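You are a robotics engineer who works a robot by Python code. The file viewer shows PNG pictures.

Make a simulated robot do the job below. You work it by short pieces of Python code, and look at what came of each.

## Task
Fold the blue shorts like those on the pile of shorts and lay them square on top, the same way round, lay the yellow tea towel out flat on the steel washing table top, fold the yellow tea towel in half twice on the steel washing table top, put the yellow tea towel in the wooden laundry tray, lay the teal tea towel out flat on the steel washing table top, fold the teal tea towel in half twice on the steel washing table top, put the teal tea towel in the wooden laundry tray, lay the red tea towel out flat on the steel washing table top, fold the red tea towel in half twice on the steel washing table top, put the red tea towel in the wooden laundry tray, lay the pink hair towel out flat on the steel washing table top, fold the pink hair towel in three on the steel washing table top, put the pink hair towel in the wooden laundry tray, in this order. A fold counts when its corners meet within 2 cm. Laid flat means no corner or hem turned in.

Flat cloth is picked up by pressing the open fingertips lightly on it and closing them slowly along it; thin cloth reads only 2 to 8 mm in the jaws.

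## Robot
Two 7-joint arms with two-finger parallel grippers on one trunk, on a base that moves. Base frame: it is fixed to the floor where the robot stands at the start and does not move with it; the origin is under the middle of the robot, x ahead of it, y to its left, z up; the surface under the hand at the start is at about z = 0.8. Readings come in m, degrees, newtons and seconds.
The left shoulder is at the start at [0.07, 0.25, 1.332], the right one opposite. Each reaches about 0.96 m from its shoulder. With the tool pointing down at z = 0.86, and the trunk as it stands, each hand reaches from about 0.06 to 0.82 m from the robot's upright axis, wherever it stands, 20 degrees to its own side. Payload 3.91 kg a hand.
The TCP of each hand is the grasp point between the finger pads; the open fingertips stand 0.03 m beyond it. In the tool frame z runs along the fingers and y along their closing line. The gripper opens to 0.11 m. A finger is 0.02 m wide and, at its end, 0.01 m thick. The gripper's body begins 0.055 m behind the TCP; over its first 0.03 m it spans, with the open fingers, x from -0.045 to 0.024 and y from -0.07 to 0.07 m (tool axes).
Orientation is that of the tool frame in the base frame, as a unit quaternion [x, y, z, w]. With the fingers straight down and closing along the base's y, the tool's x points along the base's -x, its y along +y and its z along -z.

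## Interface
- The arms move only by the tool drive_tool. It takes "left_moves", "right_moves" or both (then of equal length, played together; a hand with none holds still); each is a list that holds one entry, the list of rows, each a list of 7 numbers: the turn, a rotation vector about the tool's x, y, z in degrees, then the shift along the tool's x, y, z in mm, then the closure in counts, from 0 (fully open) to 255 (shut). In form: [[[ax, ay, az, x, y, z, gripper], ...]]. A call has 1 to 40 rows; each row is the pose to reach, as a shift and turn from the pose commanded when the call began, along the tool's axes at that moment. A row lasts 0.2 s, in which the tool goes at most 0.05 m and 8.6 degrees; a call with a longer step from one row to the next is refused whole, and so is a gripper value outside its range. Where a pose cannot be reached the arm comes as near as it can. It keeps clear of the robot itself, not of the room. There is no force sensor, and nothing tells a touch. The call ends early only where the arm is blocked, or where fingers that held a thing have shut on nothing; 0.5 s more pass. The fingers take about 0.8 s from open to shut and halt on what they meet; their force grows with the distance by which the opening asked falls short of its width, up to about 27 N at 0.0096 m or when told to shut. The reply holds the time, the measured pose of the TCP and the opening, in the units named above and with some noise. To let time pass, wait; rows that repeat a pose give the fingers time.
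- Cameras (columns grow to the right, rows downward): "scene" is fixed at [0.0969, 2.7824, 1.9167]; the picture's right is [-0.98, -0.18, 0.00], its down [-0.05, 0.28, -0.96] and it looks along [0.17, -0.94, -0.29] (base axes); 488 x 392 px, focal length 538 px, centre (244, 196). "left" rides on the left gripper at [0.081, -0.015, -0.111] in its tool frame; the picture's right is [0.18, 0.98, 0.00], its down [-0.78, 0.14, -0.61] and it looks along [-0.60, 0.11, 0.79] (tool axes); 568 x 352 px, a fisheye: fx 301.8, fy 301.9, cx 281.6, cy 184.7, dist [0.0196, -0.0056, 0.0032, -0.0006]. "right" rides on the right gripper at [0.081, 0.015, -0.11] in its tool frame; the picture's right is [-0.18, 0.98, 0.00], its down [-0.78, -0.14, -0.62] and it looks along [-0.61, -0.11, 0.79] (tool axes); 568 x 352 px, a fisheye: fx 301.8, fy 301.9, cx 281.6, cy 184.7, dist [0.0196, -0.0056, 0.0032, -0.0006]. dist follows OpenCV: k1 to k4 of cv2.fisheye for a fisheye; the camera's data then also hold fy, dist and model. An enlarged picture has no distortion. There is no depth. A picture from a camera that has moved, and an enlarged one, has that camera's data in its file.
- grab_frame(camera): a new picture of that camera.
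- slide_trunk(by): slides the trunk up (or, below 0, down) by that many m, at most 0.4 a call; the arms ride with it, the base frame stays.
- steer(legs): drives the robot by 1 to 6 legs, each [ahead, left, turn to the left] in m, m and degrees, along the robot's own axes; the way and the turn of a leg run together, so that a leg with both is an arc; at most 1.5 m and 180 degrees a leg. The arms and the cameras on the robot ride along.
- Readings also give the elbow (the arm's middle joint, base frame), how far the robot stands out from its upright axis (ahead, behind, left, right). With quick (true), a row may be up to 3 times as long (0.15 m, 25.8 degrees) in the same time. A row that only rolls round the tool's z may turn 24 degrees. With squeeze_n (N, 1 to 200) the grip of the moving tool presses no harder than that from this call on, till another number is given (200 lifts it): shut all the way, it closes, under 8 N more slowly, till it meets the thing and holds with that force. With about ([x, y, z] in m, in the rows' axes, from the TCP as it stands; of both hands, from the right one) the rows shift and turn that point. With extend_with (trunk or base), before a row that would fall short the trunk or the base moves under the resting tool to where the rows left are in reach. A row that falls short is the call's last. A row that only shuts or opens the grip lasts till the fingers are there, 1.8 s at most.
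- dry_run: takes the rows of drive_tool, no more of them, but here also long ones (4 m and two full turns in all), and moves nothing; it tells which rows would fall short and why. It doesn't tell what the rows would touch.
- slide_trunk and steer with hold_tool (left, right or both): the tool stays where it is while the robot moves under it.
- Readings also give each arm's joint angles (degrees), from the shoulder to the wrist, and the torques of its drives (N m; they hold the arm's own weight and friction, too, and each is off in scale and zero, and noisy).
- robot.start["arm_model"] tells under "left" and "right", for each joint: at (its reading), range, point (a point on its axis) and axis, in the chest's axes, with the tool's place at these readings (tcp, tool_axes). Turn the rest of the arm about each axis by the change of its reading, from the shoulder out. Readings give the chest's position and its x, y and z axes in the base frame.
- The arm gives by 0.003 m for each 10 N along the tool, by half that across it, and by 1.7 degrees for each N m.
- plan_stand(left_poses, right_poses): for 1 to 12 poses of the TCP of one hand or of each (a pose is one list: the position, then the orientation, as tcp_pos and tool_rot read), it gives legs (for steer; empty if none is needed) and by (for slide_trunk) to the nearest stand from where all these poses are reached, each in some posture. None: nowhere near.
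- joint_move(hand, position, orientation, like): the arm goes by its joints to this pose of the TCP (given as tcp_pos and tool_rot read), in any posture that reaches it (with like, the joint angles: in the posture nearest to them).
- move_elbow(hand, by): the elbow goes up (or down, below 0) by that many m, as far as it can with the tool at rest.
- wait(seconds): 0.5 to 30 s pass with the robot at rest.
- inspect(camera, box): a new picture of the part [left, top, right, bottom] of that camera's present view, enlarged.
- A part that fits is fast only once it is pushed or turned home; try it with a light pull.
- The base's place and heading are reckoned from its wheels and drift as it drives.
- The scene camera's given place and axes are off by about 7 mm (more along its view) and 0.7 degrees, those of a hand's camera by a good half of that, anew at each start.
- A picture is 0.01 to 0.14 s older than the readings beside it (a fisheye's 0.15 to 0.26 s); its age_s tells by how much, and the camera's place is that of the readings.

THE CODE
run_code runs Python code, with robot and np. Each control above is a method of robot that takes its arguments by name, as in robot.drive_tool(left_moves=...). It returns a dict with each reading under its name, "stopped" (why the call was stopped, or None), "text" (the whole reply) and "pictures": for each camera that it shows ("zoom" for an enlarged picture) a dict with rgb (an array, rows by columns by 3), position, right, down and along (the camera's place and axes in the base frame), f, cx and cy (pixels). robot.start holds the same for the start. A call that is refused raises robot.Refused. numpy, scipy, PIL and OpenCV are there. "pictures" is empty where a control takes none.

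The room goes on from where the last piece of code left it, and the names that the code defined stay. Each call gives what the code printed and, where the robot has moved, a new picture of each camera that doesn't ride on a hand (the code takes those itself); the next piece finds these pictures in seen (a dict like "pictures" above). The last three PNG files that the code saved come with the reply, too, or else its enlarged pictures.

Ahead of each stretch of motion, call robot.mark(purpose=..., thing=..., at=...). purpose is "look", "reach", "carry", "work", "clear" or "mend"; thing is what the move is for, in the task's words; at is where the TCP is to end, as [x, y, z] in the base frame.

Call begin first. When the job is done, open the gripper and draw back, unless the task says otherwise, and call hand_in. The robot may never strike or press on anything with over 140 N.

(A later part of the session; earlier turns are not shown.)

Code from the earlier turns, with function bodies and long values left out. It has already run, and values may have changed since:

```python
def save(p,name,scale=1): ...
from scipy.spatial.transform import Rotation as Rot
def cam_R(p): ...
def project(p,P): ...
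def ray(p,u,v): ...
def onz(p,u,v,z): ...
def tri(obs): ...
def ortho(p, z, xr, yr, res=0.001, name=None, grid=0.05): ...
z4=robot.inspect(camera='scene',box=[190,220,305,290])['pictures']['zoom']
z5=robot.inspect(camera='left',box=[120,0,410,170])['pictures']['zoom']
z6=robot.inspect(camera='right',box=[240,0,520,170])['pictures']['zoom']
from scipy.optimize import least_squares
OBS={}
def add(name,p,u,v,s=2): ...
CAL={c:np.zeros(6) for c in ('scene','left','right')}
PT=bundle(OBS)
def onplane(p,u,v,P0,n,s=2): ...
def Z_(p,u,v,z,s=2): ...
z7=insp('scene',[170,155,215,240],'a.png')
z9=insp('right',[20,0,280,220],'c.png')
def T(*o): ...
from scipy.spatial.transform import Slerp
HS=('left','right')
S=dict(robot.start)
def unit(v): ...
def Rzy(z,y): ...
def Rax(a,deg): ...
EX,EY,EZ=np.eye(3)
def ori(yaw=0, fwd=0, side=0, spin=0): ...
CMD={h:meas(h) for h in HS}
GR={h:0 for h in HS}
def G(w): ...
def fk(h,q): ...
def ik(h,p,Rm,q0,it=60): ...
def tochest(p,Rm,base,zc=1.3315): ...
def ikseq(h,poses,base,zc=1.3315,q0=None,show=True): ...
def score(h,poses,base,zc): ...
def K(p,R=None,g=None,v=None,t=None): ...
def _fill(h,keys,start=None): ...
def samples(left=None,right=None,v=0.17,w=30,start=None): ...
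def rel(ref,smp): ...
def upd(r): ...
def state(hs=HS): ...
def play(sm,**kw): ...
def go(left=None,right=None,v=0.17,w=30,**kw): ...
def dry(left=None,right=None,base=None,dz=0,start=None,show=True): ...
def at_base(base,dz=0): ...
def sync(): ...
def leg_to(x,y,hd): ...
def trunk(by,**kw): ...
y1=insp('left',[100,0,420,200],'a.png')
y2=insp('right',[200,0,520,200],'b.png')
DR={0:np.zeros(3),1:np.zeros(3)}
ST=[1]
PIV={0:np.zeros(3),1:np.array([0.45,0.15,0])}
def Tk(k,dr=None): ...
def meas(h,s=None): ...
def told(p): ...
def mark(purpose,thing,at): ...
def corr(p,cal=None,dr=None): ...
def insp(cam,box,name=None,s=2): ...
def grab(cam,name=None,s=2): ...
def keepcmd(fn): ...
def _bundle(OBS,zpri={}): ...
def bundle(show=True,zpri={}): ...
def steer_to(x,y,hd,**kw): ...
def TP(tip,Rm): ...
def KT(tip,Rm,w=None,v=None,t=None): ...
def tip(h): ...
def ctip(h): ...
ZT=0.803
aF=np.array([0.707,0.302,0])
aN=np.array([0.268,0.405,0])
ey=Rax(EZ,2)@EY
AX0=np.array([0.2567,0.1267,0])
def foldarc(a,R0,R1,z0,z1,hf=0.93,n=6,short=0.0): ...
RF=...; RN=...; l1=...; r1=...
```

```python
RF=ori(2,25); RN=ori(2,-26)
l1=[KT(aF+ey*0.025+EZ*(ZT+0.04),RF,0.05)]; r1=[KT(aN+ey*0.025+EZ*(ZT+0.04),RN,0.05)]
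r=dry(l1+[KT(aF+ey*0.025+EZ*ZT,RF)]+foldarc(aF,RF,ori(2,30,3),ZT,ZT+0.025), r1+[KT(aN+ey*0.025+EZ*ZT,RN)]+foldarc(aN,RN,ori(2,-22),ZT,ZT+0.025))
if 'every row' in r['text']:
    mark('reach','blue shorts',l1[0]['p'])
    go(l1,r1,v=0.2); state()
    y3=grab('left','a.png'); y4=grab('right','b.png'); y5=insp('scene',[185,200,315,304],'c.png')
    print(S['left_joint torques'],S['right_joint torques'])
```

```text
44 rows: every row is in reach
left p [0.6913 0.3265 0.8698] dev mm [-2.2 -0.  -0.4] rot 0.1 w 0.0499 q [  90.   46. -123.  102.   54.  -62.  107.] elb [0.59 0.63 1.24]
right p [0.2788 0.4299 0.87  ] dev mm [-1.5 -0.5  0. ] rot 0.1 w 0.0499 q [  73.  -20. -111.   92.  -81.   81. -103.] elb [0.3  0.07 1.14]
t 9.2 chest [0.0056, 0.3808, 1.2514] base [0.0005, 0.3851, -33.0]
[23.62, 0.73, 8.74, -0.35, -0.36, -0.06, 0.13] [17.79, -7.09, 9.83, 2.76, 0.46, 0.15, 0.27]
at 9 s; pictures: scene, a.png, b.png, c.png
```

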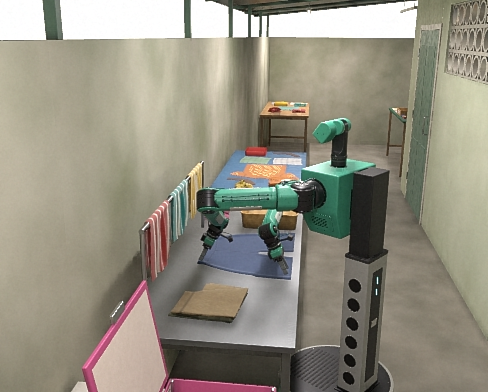

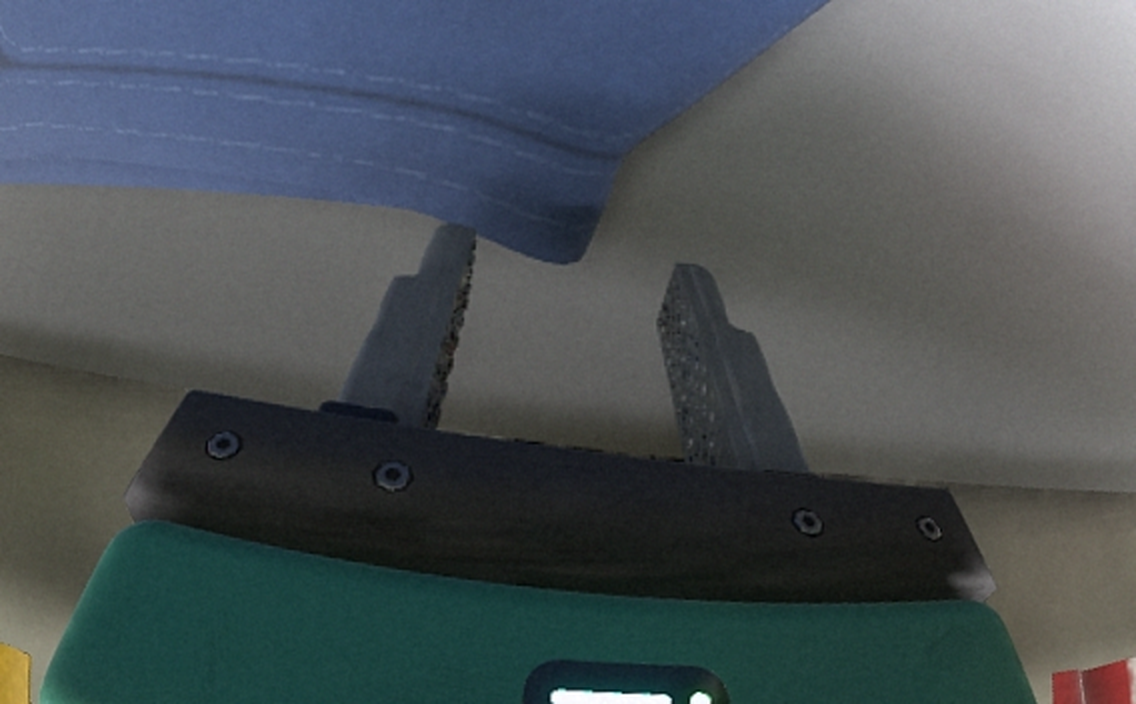

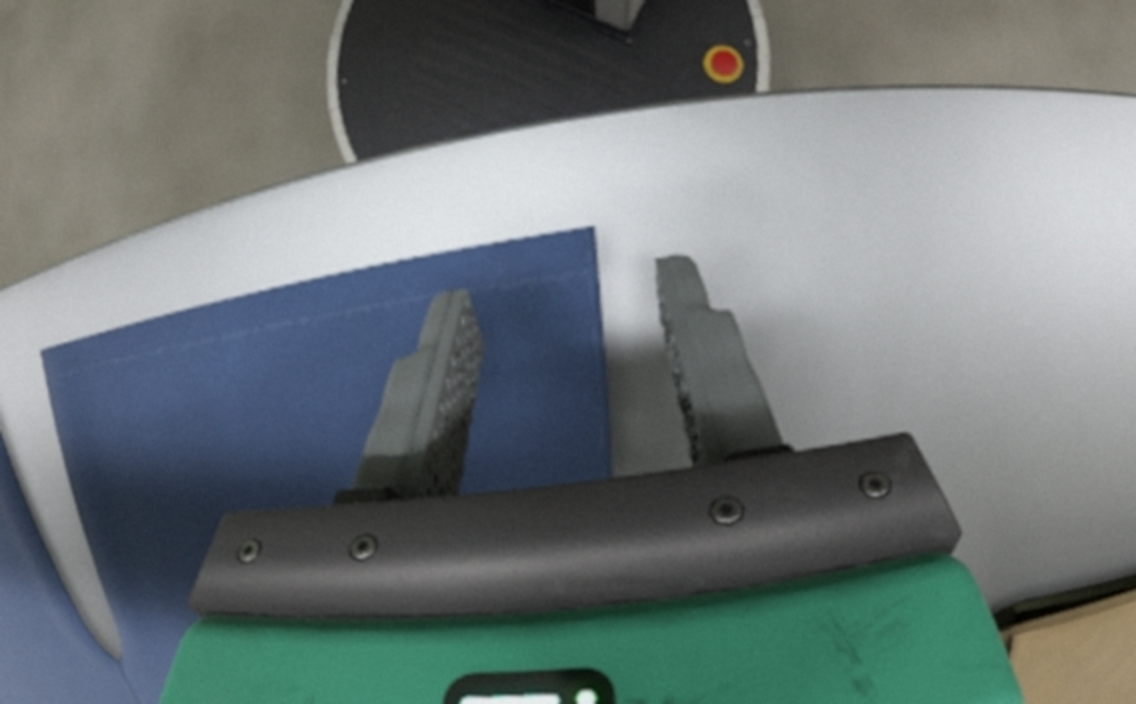

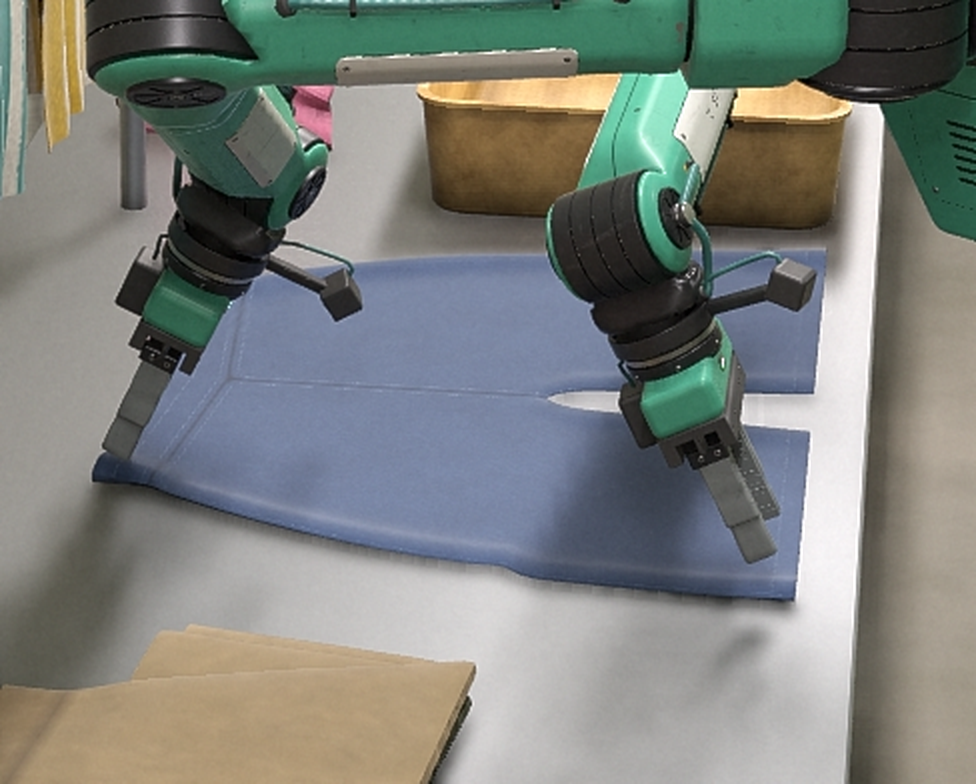

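```python
print(Z_(y3,575,262,0.815),Z_(y3,12,64,0.808),Z_(y4,595,227,0.812),Z_(y4,42,351,0.806),Z_(y4,120,660,0.806))
for n,p,u,v in (('V',y3,12,64),('hLo',y4,595,227),('hLi',y4,42,351),('crotch',y4,120,660),('wL',y3,577,262)):
    add(n,p,u,v)
bundle(False)
for n in ('V','hLo','hLi','crotch','wL'): print(n,PT[n],tri([(corr(p),u,v) for p,u,v in OBS[n]])[1])
def force(h,ref):
    q=np.array(S[h+'_joint angles']); P,Rr,pts,axs=fk(h,q); J=np.cross(axs,P+0.03*Rr[:,2]-pts)
    dt=np.array(S[h+'_joint torques'])-np.array(ref[h+'_joint torques'])
    F=-np.linalg.lstsq(J,dt,rcond=None)[0]; return np.round(np.array(S['chest axes']).T@F,1)
ref=dict(S)
def lowz(Rm,w=0): return 0.01*abs(Rm[2,0])+(w/2+0.01)*abs(Rm[2,1])
mark('reach','blue shorts',TP(aF+ey*0.025+EZ*ZT,RF))
z=0.806
go([KT(aF+ey*0.025+EZ*(z+lowz(RF)),RF,v=0.05)],[KT(aN+ey*0.025+EZ*(z+lowz(RN)),RN,v=0.05)]); state()
print(force('left',ref),force('right',ref))
y3=grab('left','a.png'); y4=grab('right','b.png')
```

```text
[0.7331 0.3334 0.815 ] [0.6766 0.1388 0.808 ] [0.2462 0.4404 0.812 ] [0.2556 0.1662 0.806 ] [0.439  0.1405 0.806 ]
scene [0.2708 0.9862 0.364 ] [ 0.0007 -0.0001 -0.0039]
left [-0.1752 -0.2341  0.0017] [0.0007 0.0031 0.0052]
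right [-0.1361 -0.0917 -0.0769] [ 0.0004 -0.0022 -0.0075]
drift {0: (array([0., 0.]), np.float64(0.0)), 1: (array([0.0008, 0.0083]), np.float64(-0.1))}
V [0.6747 0.1424 0.8098] [0.0023, 0.0011, 0.0008, 0.0014, 0.0008, 0.0004]
hLo [0.2474 0.442  0.8111] [0.0007, 0.0001, 0.0006]
hLi [0.257  0.1614 0.8053] [0.0003, 0.0011, 0.0011, 0.0002, 0.0003]
crotch [0.4469 0.1332 0.8051] [0.0003, 0.0007, 0.001, 0.0006, 0.0012, 0.0012]
wL [0.7307 0.3372 0.8176] [0.0004, 0.0007, 0.0028, 0.0006, 0.0018, 0.0012]
left p [0.6918 0.3263 0.8392] dev mm [-1.7 -0.2  1.8] rot 0.4 w 0.0499 q [  87.   45. -123.   99.   52.  -60.  109.] elb [0.59 0.62 1.22]
right p [0.2788 0.4298 0.8375] dev mm [-1.5 -0.7  0.2] rot 0.1 w 0.0499 q [  68.  -19. -112.   90.  -86.   82. -104.] elb [0.29 0.07 1.1 ]
t 10.5 chest [0.0051, 0.3809, 1.2511] base [0.0005, 0.3851, -33.0]
[-0.1  0.4  5.9] [ 1.7 -1.6 -0.3]
at 10 s; pictures: scene, a.png, b.png
```

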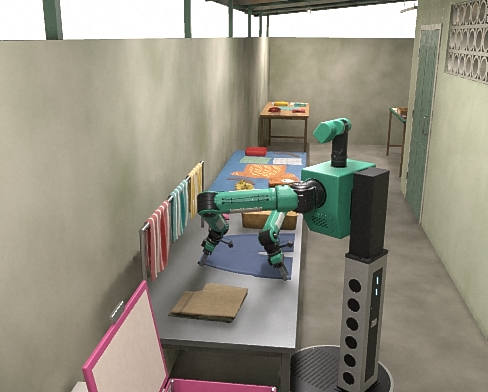

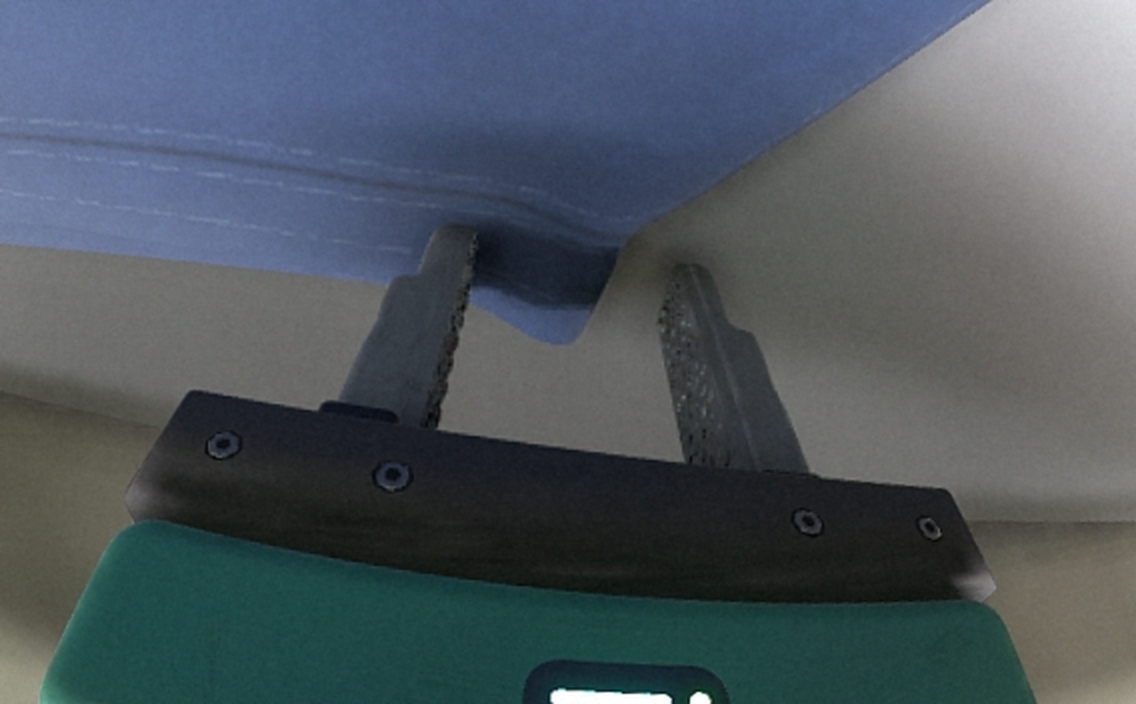

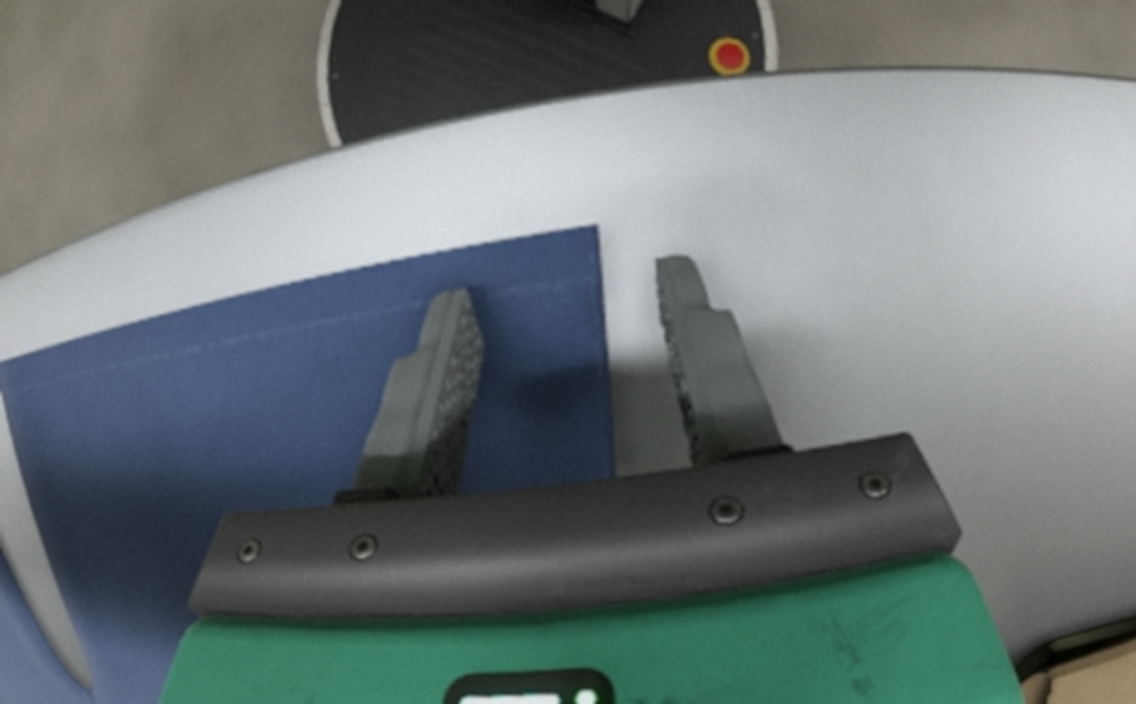

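```python
go(None,[K(CMD['right'][0]-EZ*0.0035,v=0.02)]); state(['right'])
print(force('left',ref),force('right',ref))
```

```text
right p [0.2787 0.4295 0.8337] dev mm [-1.6 -1.  -0.1] rot 0.2 w 0.0499 q [  67.  -19. -112.   89.  -86.   82. -105.] elb [0.29 0.07 1.1 ]
t 11.1 chest [0.0052, 0.381, 1.2509] base [0.0005, 0.3851, -33.0]
[ 0.3 -0.6  4.9] [ 1.5 -3.1  1.1]
at 11 s; pictures: scene
```

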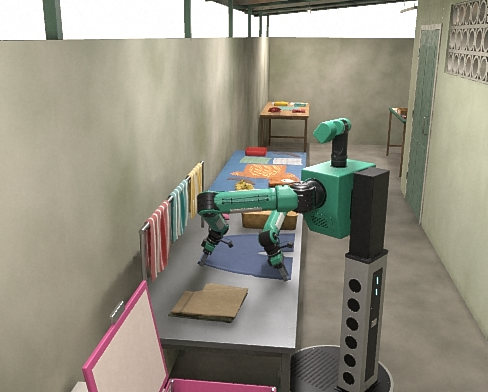

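```python
go(None,[K(CMD['right'][0]-EZ*0.0025,v=0.02)]); state(['right']); f=force('right',ref); print(f)
if f[2]>2.5:
    go([K(CMD['left'][0]-ey*0.021,g=255,t=1.6),K(None,t=0.2)],[K(CMD['right'][0]-ey*0.021,g=255,t=1.6),K(None,t=0.2)]); state()
    print(force('left',ref),force('right',ref))
    y3=grab('left','a.png'); y4=grab('right','b.png'); y5=insp('scene',[185,200,315,304],'c.png')
```

```text
right p [0.279  0.4297 0.8329] dev mm [-1.3 -0.8  1.6] rot 0.2 w 0.0499 q [  67.  -19. -112.   89.  -86.   82. -105.] elb [0.29 0.07 1.1 ]
t 11.6 chest [0.0051, 0.3809, 1.251] base [0.0005, 0.3851, -33.0]
[ 1.2 -3.1  4.1]
STOPPED stopped in row 7 (left hand): the held thing left the tool; the commanded pose is now the measured one 
 clock: 14.0
left_tcp_pos: [0.6909, 0.2976, 0.8399]
left_tool_rot: [-0.018, 0.976, 0.003, 0.216]
left_grip_width: 0.0066
left_joint angles: [86.5, 42.3, -121.9, 97.1, 53.1, -61.0, 108.3]
left_joint torques: [23.58, 1.28, 7.92, -0.28, -0.43, 0.08, 0.19]
left_elbow: [0.5912, 0.602, 1.2222]
right_tcp_pos: [0.2788, 0.4022, 0.8333]
right_tool_rot: [-0.018, 0.974, -0.005, -0.226]
right_grip_width: 0.0059
right_joint angles: [68.0, -16.6, -112.0, 91.0, -86.4, 82.0, -105.5]
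right_joint torques: [17.15, -8.5, 8.84, 3.98, 0.35, 0.13, 0.31]
right_elbow: [0.2881, 0.055, 1.103]
left joints allow a turn about the tool's z of: [290.0, -70.0]
right joints allow a turn about the tool's z of: [280.0, -60.0]
trunk travel left (down, up): [-0.686, 0.254]
robot x, y, heading: [0.0005, 0.3851, -33.1]
stands out: [0.65, 0.29, 0.6, 0.32]
chest position: [0.0056, 0.3807, 1.2507]
chest axes: [[0.8401, -0.5425, -0.
left p [0.6919 0.3054 0.8399] dev mm [0. 0. 0.] rot 0.0 w 0.0066 q [  86.   42. -122.   97.   53.  -61.  108.] elb [0.59 0.6  1.22]
right p [0.28   0.4108 0.8333] dev mm [0. 0. 0.] rot 0.0 w 0.0059 q [  68.  -17. -112.   91.  -86.   82. -106.] elb [0.29 0.06 1.1 ]
t 14.0 chest [0.0056, 0.3807, 1.2507] base [0.0005, 0.3851, -33.1]
[ 0.2 -1.1 -0.2] [ 2.5 -0.9  0.5]
at 14 s; pictures: scene, a.png, b.png, c.png
```

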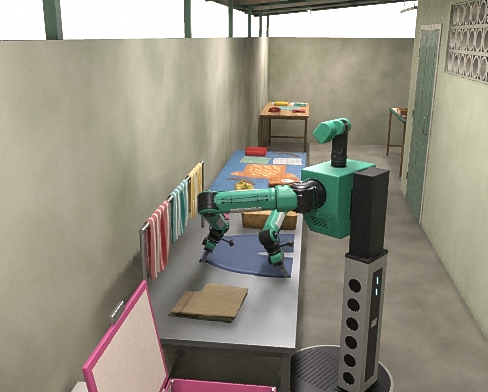

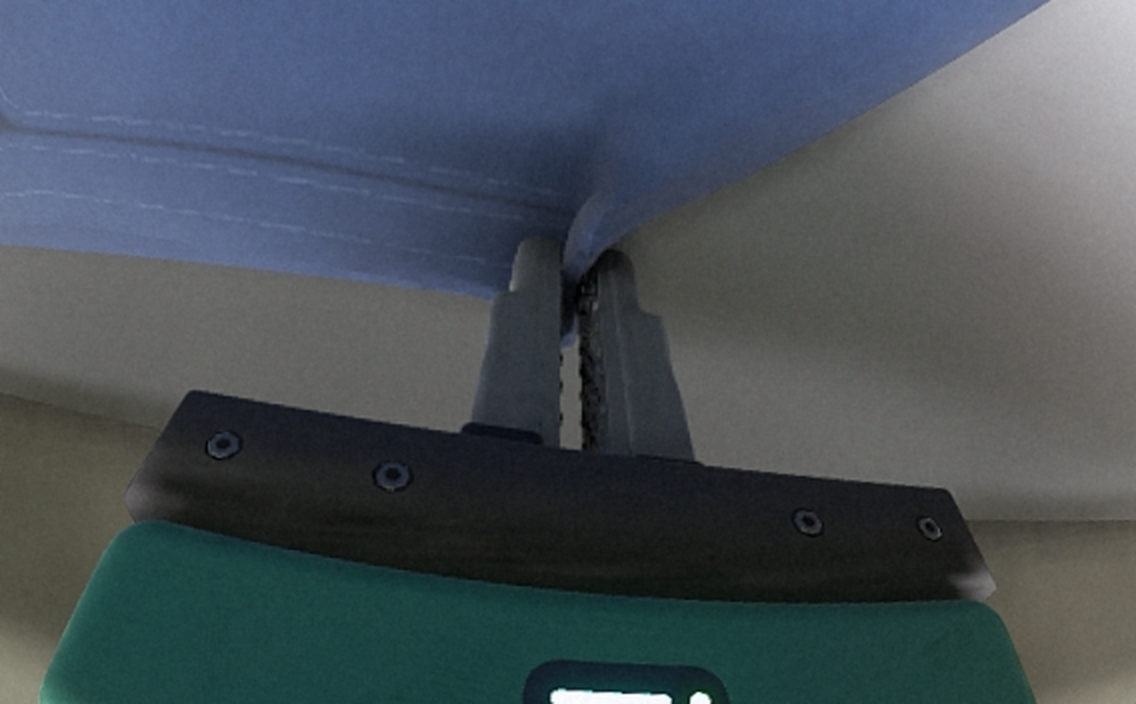

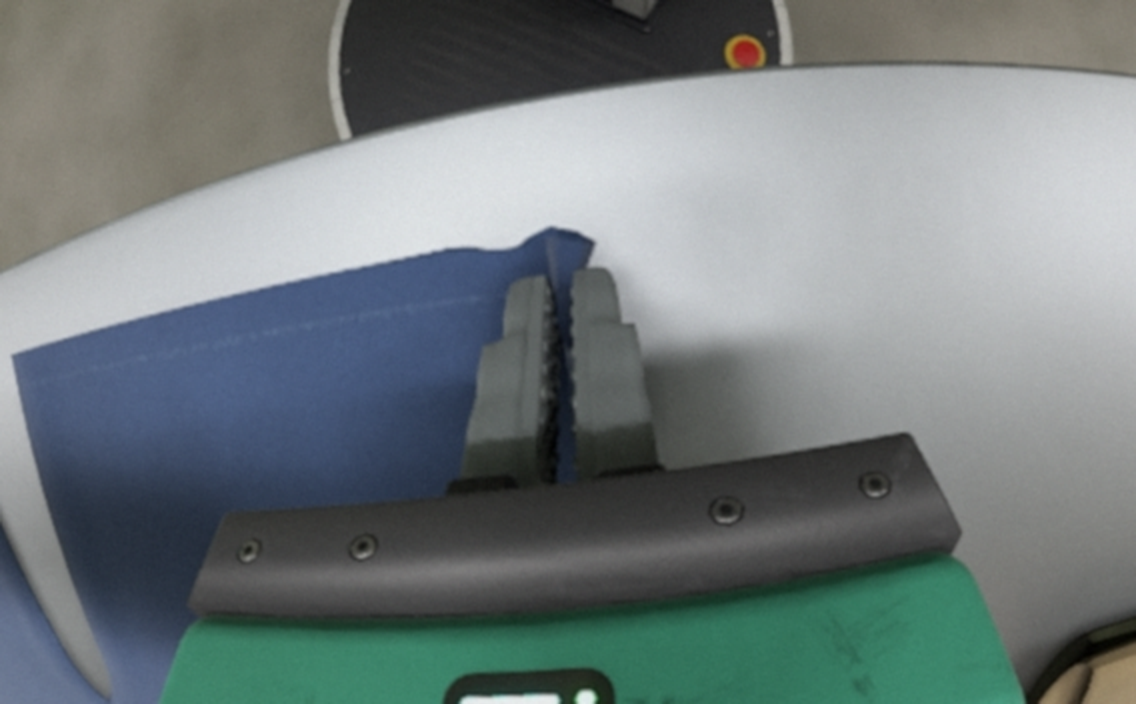

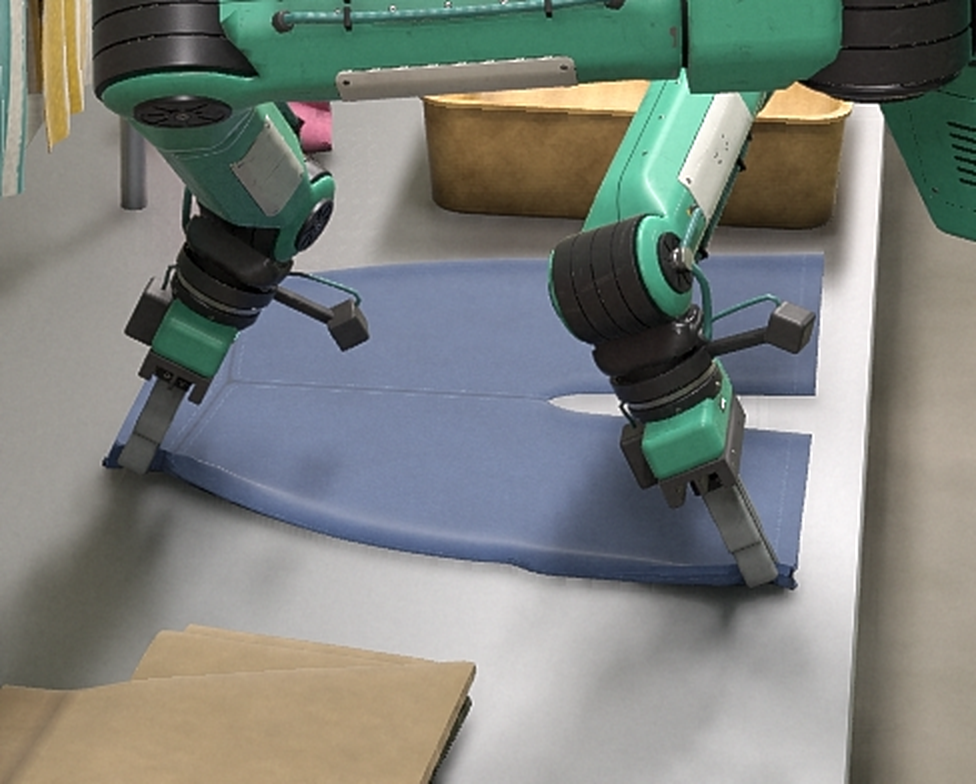

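```python
AX0=np.array([0.2567,0.1267+0.006,0])
GR['left']=GR['right']=255
bF=ctip('left')*[1,1,0]; bN=ctip('right')*[1,1,0]
al=foldarc(bF,RF,ori(2,30,3),0.812,0.835,hf=0.9,n=8,short=0.008); ar=foldarc(bN,RN,ori(2,-22),0.806,0.835,hf=0.92,n=8,short=0.008)
al[-1]['p']+=EZ*0.012; ar[-1]['p']+=EZ*0.015
print([k['p'] for k in al],[k['p'] for k in ar])
r=dry(al,ar)
if 'every row' in r['text']:
    mark('work','blue shorts',al[-1]['p'])
    go(al,ar,v=0.16); state()
    y3=grab('left','a.png'); y4=grab('right','b.png'); y5=insp('scene',[185,190,315,294],'c.png')
```

```text
[array([0.692 , 0.2942, 0.8961]), array([0.6929, 0.261 , 0.9448]), array([0.6944, 0.2107, 0.9783]), array([0.6961, 0.1514, 0.9918]), array([0.6979, 0.092 , 0.9837]), array([0.6994, 0.0418, 0.9557]), array([0.7003, 0.0085, 0.9125]), array([ 0.7004, -0.0027,  0.8729])] [array([0.2804, 0.3906, 0.9342]), array([0.2823, 0.3316, 1.0207]), array([0.2851, 0.2428, 1.0796]), array([0.2886, 0.1378, 1.1028]), array([0.292 , 0.0329, 1.0871]), array([ 0.2948, -0.056 ,  1.0356]), array([ 0.2967, -0.115 ,  0.9566]), array([ 0.2971, -0.1351,  0.8778])]
24 rows: every row is in reach
left p [ 0.7009 -0.0031  0.872 ] dev mm [ 0.5 -0.4 -0.9] rot 0.3 w 0.0043 q [  81.   -3. -114.   42.   69.  -67.   91.] elb [0.51 0.31 1.18]
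right p [ 0.2967 -0.1355  0.8763] dev mm [-0.4 -0.4 -1.5] rot 0.2 w 0.0023 q [  80.   43. -105.   94.  -93.   89. -162.] elb [ 0.04 -0.25  1.19]
t 20.3 chest [0.0048, 0.3769, 1.252] base [0.0005, 0.3851, -33.1]
at 21 s; pictures: scene, a.png, b.png, c.png
```

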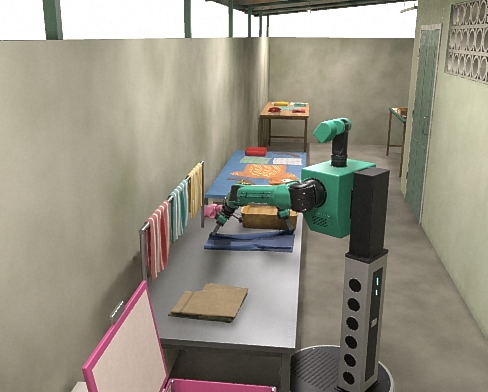

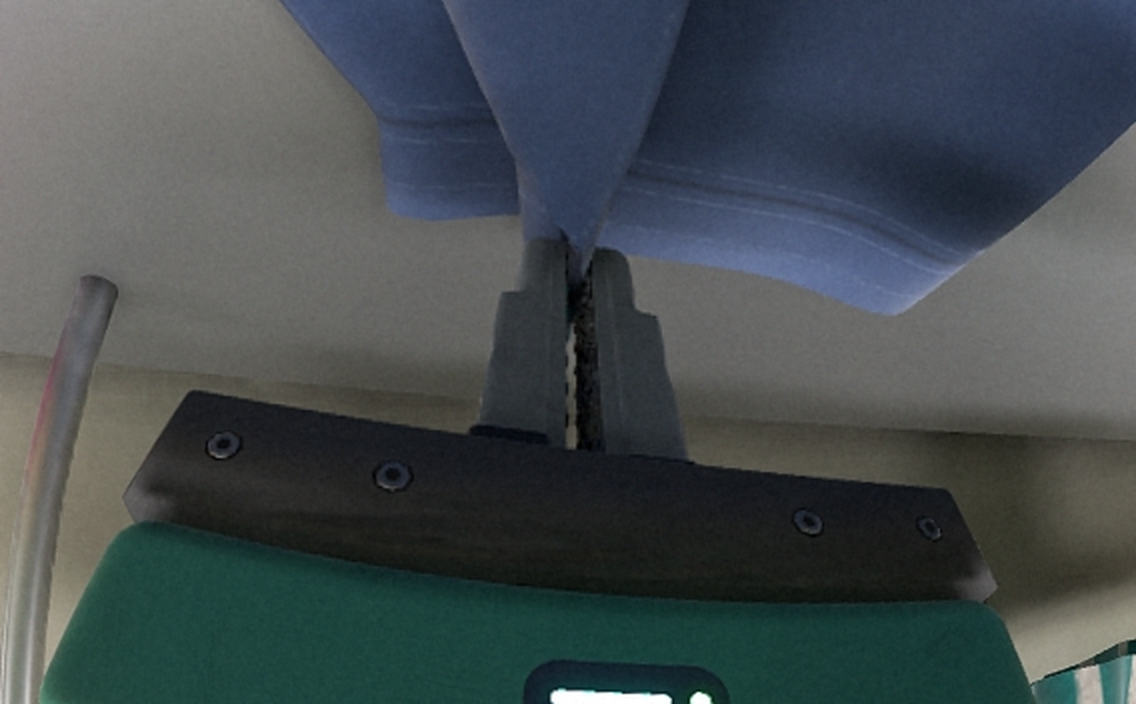

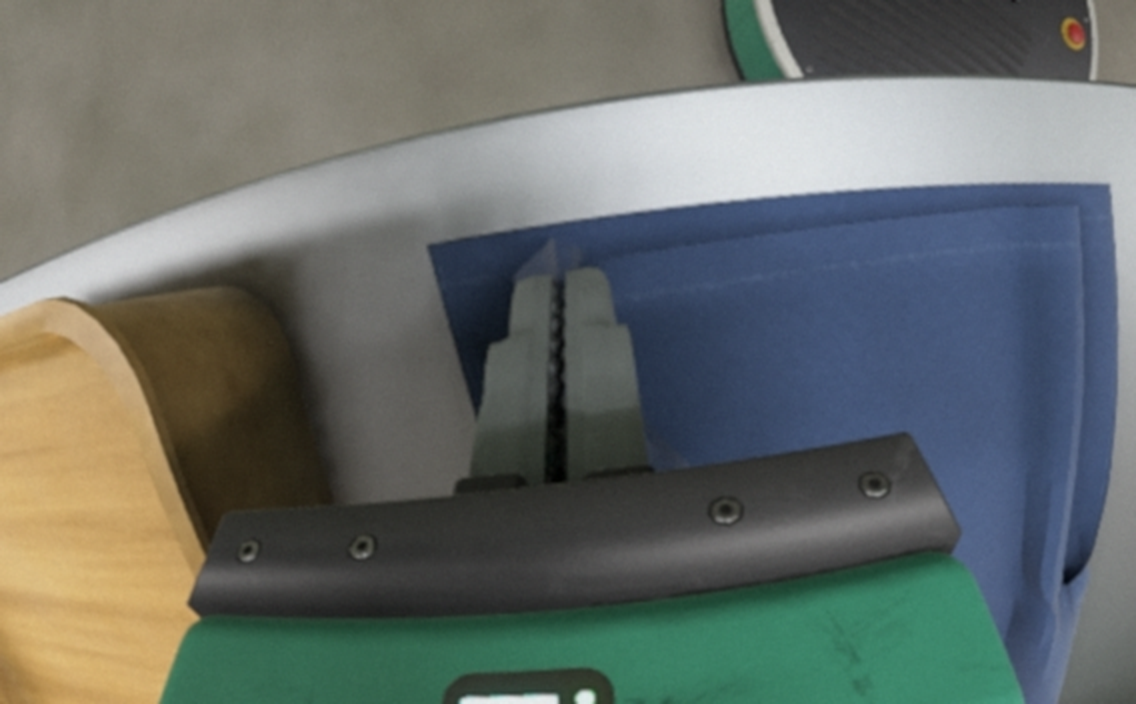

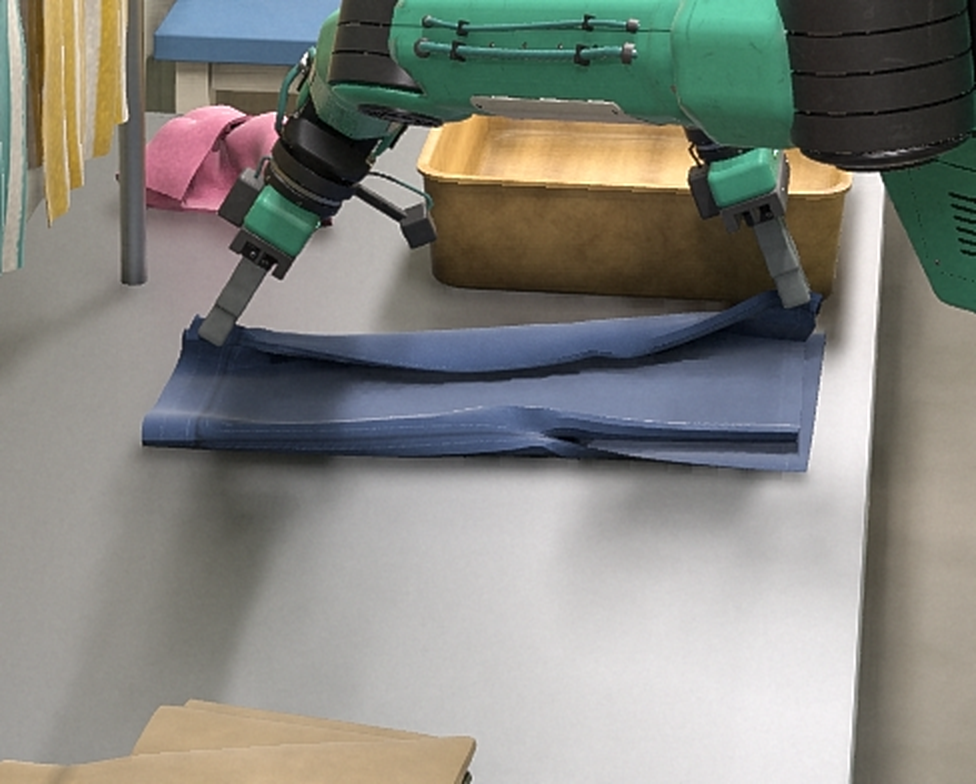

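```python
print('lower waist',Z_(y3,388,212,0.815),'fold at waist',Z_(y3,890,315,0.825))
print('lower hem out',Z_(y4,428,246,0.810),'lower in',Z_(y4,1108,184,0.806),'upper in',Z_(y4,1077,207,0.818))
print(tip('left'),tip('right'))
print('post',Z_(y3,98,285,0.803),PT['postR'])
```

```text
lower waist [ 0.7421 -0.0546  0.815 ] fold at waist [0.7425 0.131  0.825 ]
lower hem out [ 0.2673 -0.1828  0.81  ] lower in [0.263  0.0986 0.806 ] upper in [0.2721 0.0665 0.818 ]
[ 0.7159 -0.0012  0.8461] [ 0.2855 -0.1358  0.8485]
post [ 0.8425 -0.2271  0.803 ] [ 0.8275 -0.2139  0.8088]
at 21 s; pictures: none, as the robot has not moved
```

```python
RFe=CMD['left'][1]; RNe=CMD['right'][1]
l=[KT([0.716,-0.014,0.828],RFe,v=0.05),KT([0.716,-0.020,0.832],RFe,0.05,t=0.8)]
r_=[KT([0.285,-0.153,0.824],RNe,v=0.05),KT([0.285,-0.156,0.830],RNe,0.05,t=0.8)]
l2=[KT([0.69,-0.015,0.90],RFe,0.06),KT([0.58,0.08,0.98],ori(2,15,0,-40),0.07)]
r2=[KT([0.29,-0.15,0.90],RNe,0.06),KT([0.38,-0.13,0.98],ori(2,-8,0,-40),0.07)]
r=dry(l+l2,r_+r2)
if 'every row' in r['text']:
    go(l,r_); 
    mark('clear','blue shorts',l2[-1]['p']); go(l2,r2); state()
    y3=grab('left','a.png'); y4=grab('right','b.png'); y5=insp('scene',[185,190,315,294],'c.png')
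```

```text
17 rows: every row is in reach
left p [0.5718 0.0794 1.008 ] dev mm [-0.5 -0.4 -1. ] rot 0.2 w 0.0702 q [  97.   17. -108.   88.   82.  -78.   68.] elb [0.57 0.43 1.29]
right p [ 0.3832 -0.1303  1.008 ] dev mm [-1.  -0.5 -1.7] rot 0.4 w 0.0686 q [  89.   41.  -97.   94.  -88.   90. -122.] elb [ 0.05 -0.25  1.25]
t 26.8 chest [0.0048, 0.3772, 1.2522] base [0.0005, 0.3851, -33.0]
at 27 s; pictures: scene, a.png, b.png, c.png
```

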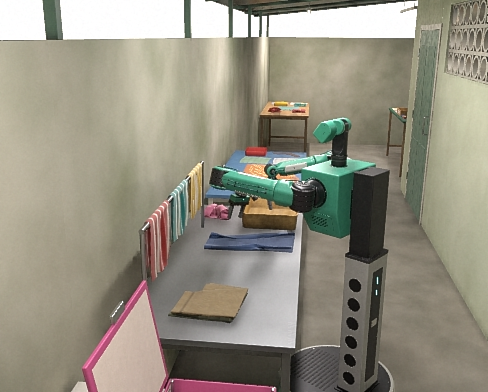

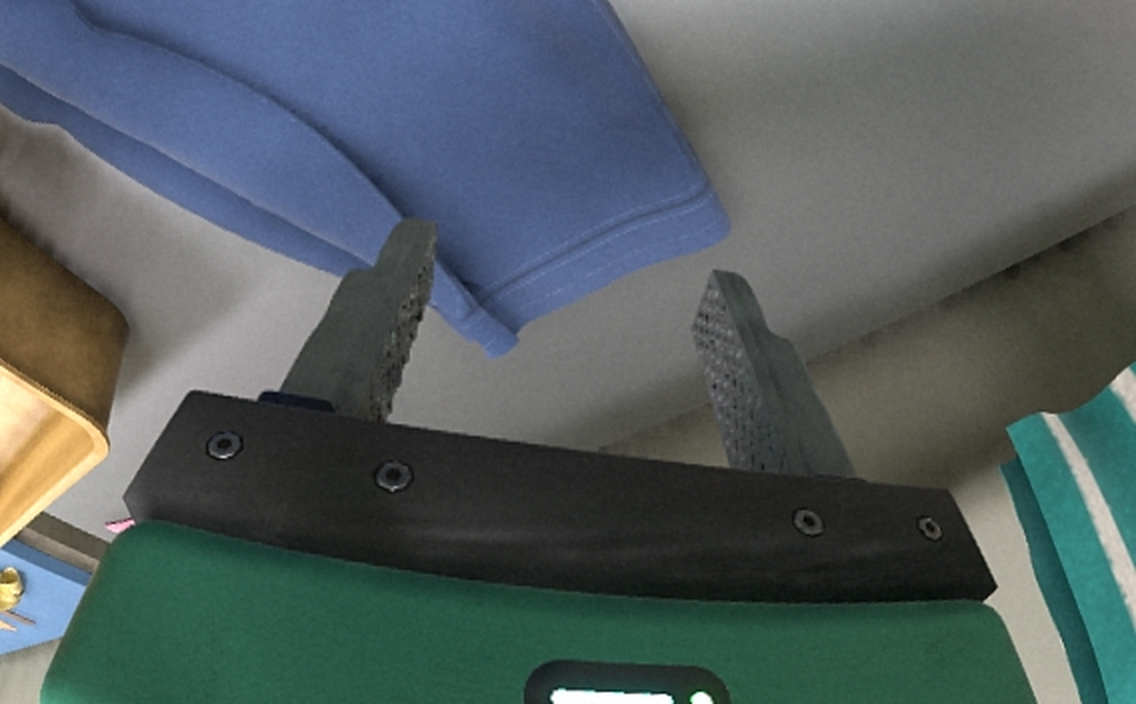

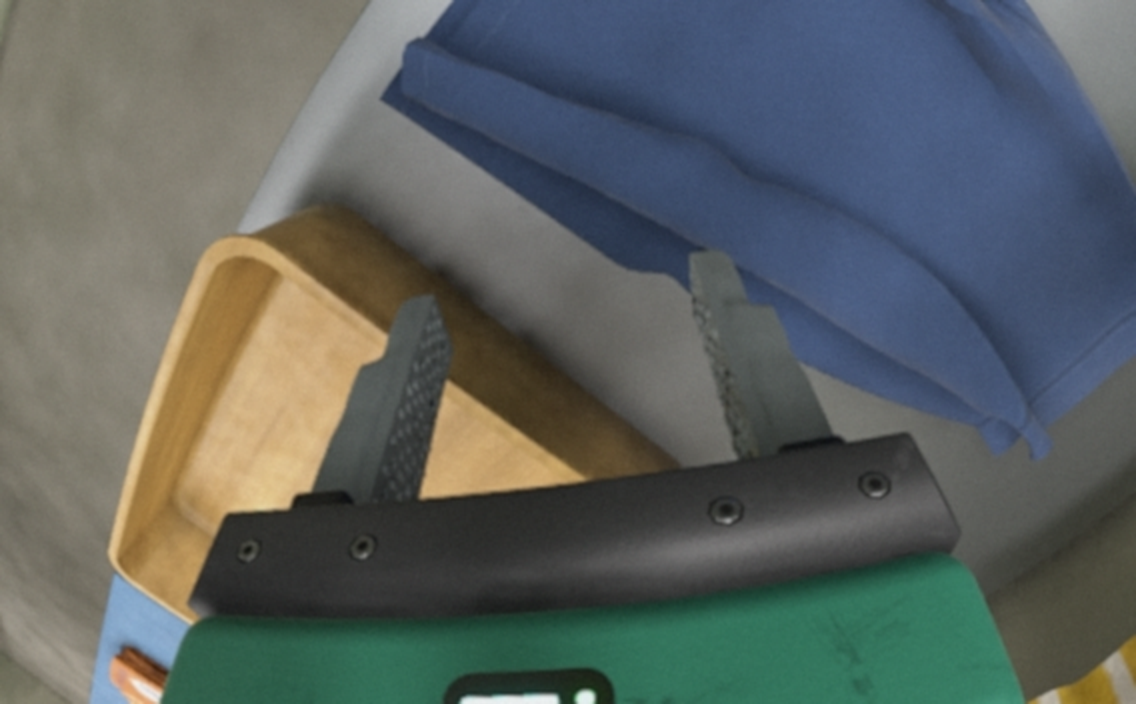

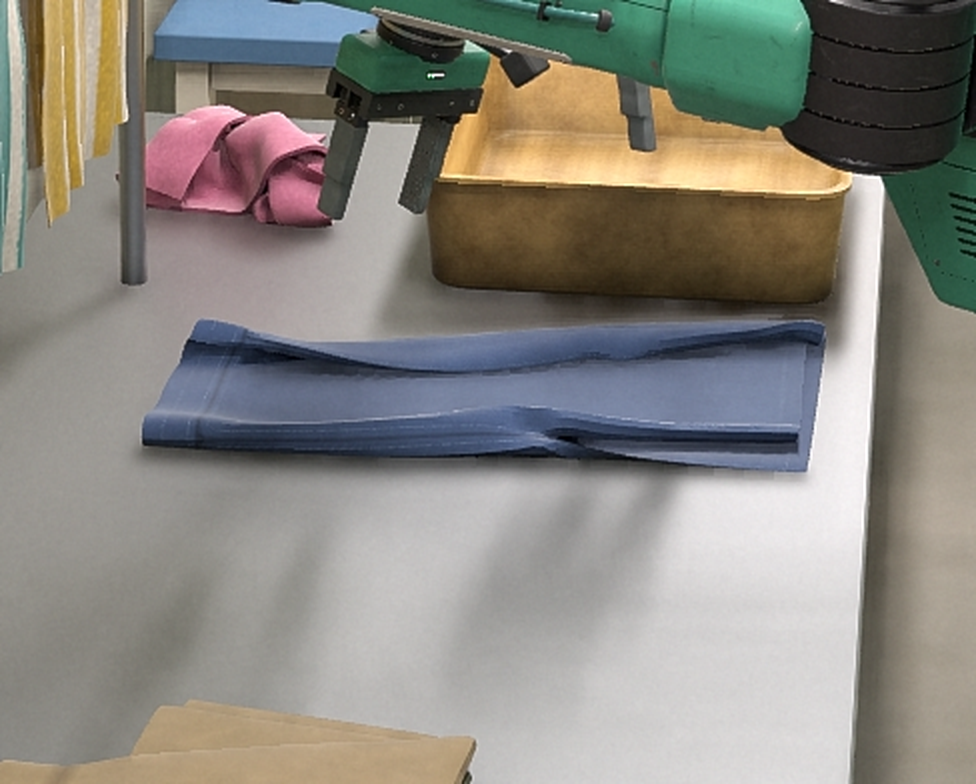

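```python
y6=insp('right',[150,0,560,240],None); y7=insp('left',[0,0,400,200],None); y8=insp('scene',[225,228,300,258],'c.png')
def otop(p,z,xr,yr,res,name,grid=0.05): return ortho(corr(p),z,xr,yr,res,name,grid)
otop(y6,0.82,(0.2,0.8),(-0.26,0.2),0.0006,'a.png'); otop(y7,0.82,(0.2,0.8),(-0.26,0.2),0.0006,'b.png')
```

```text
at 27 s; pictures: c.png, a.png, b.png
```

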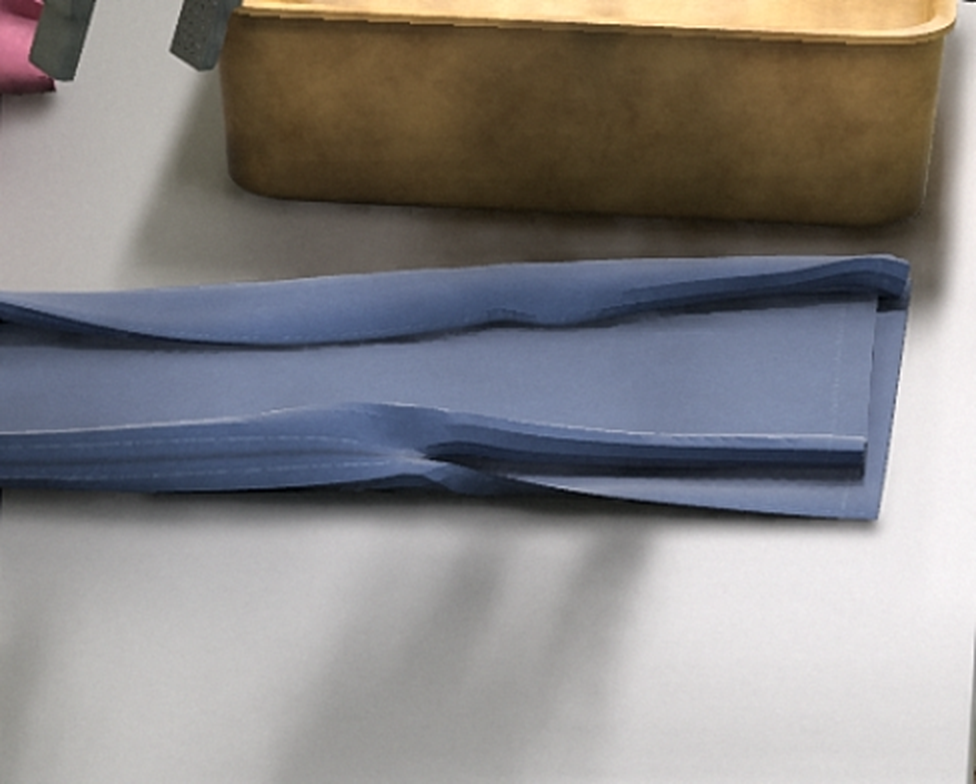

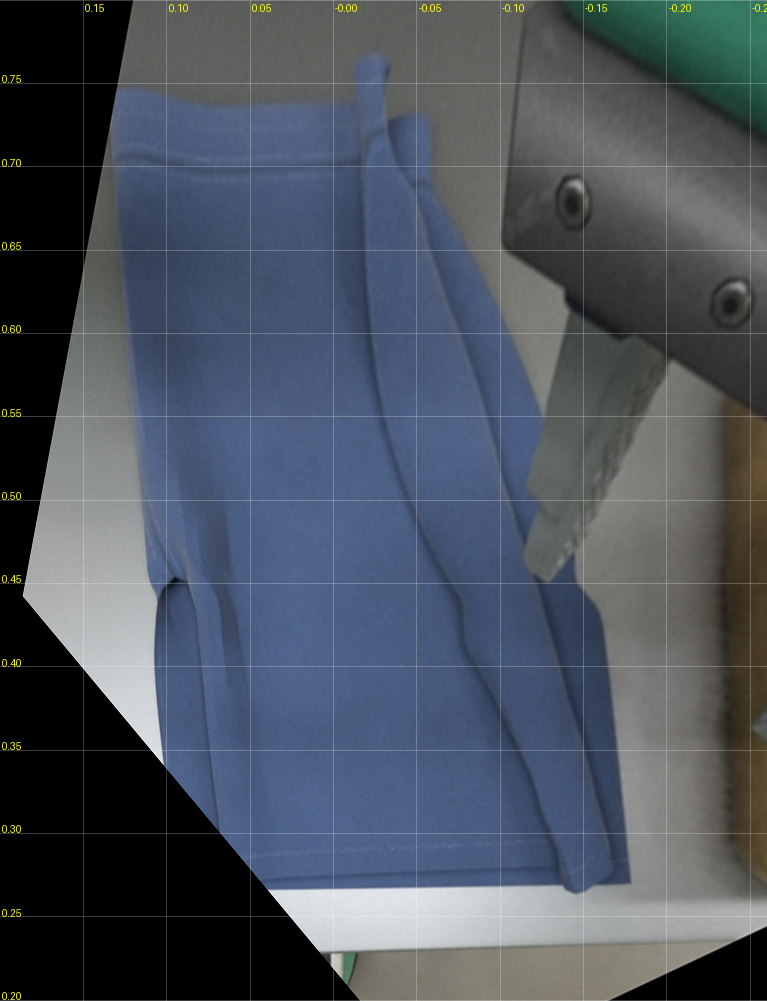

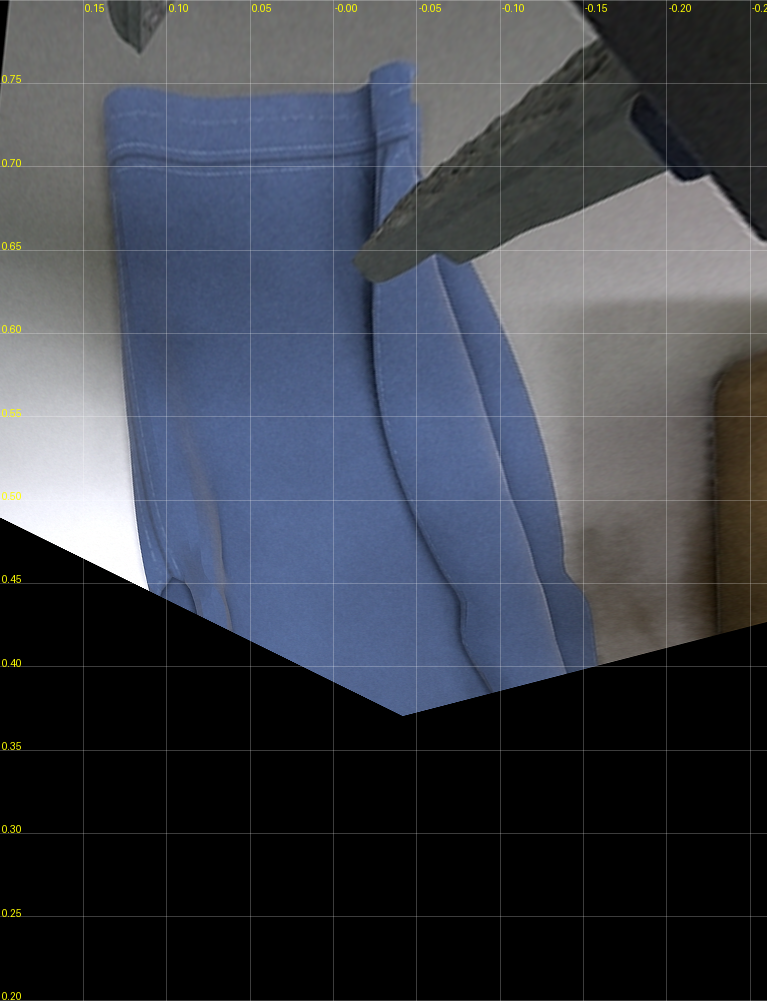

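```python
RS=ori(0,0,0,-74); d=Rax(EZ,16)@(-EY)
s0=np.array([0.50,0.0,0])
r1=[KT(s0+[-0.02,-0.02,0.90],RS,0.09),KT(s0+EZ*0.8125,RS,0.09,v=0.1)]
l1=[KT([0.54,0.22,0.97],ori(2,5,0,-70),0.07),KT([0.50,0.27,0.95],ori(2,0,0,-90),0.07)]
r2=[KT(s0+d*0.11+EZ*0.8125,RS,v=0.08),KT(s0+d*0.16+EZ*0.825,RS,v=0.08),KT(s0+d*0.165+EZ*0.90,RS)]
r=dry(l1+[K(None)]*3,r1+r2)
if 'every row' in r['text']:
    ref=dict(S)
    mark('mend','blue shorts',r1[-1]['p']); go(l1,r1); state()
    y3=grab('left','a.png'); y4=grab('right','b.png'); y5=insp('scene',[205,218,300,268],'c.png')
```

```text
24 rows: every row is in reach
left p [0.501  0.2708 0.9786] dev mm [ 1.   0.8 -1.4] rot 0.2 w 0.0702 q [  96.   43. -111.  119.   86.  -73.   21.] elb [0.59 0.61 1.28]
right p [ 0.4992 -0.0005  0.8419] dev mm [-0.8 -0.5 -0.6] rot 0.2 w 0.0889 q [  75.   19. -101.   77. -101.   72.  -77.] elb [ 0.18 -0.16  1.15]
t 30.0 chest [0.0057, 0.3788, 1.2519] base [0.0005, 0.3851, -33.0]
at 30 s; pictures: scene, a.png, b.png, c.png
```

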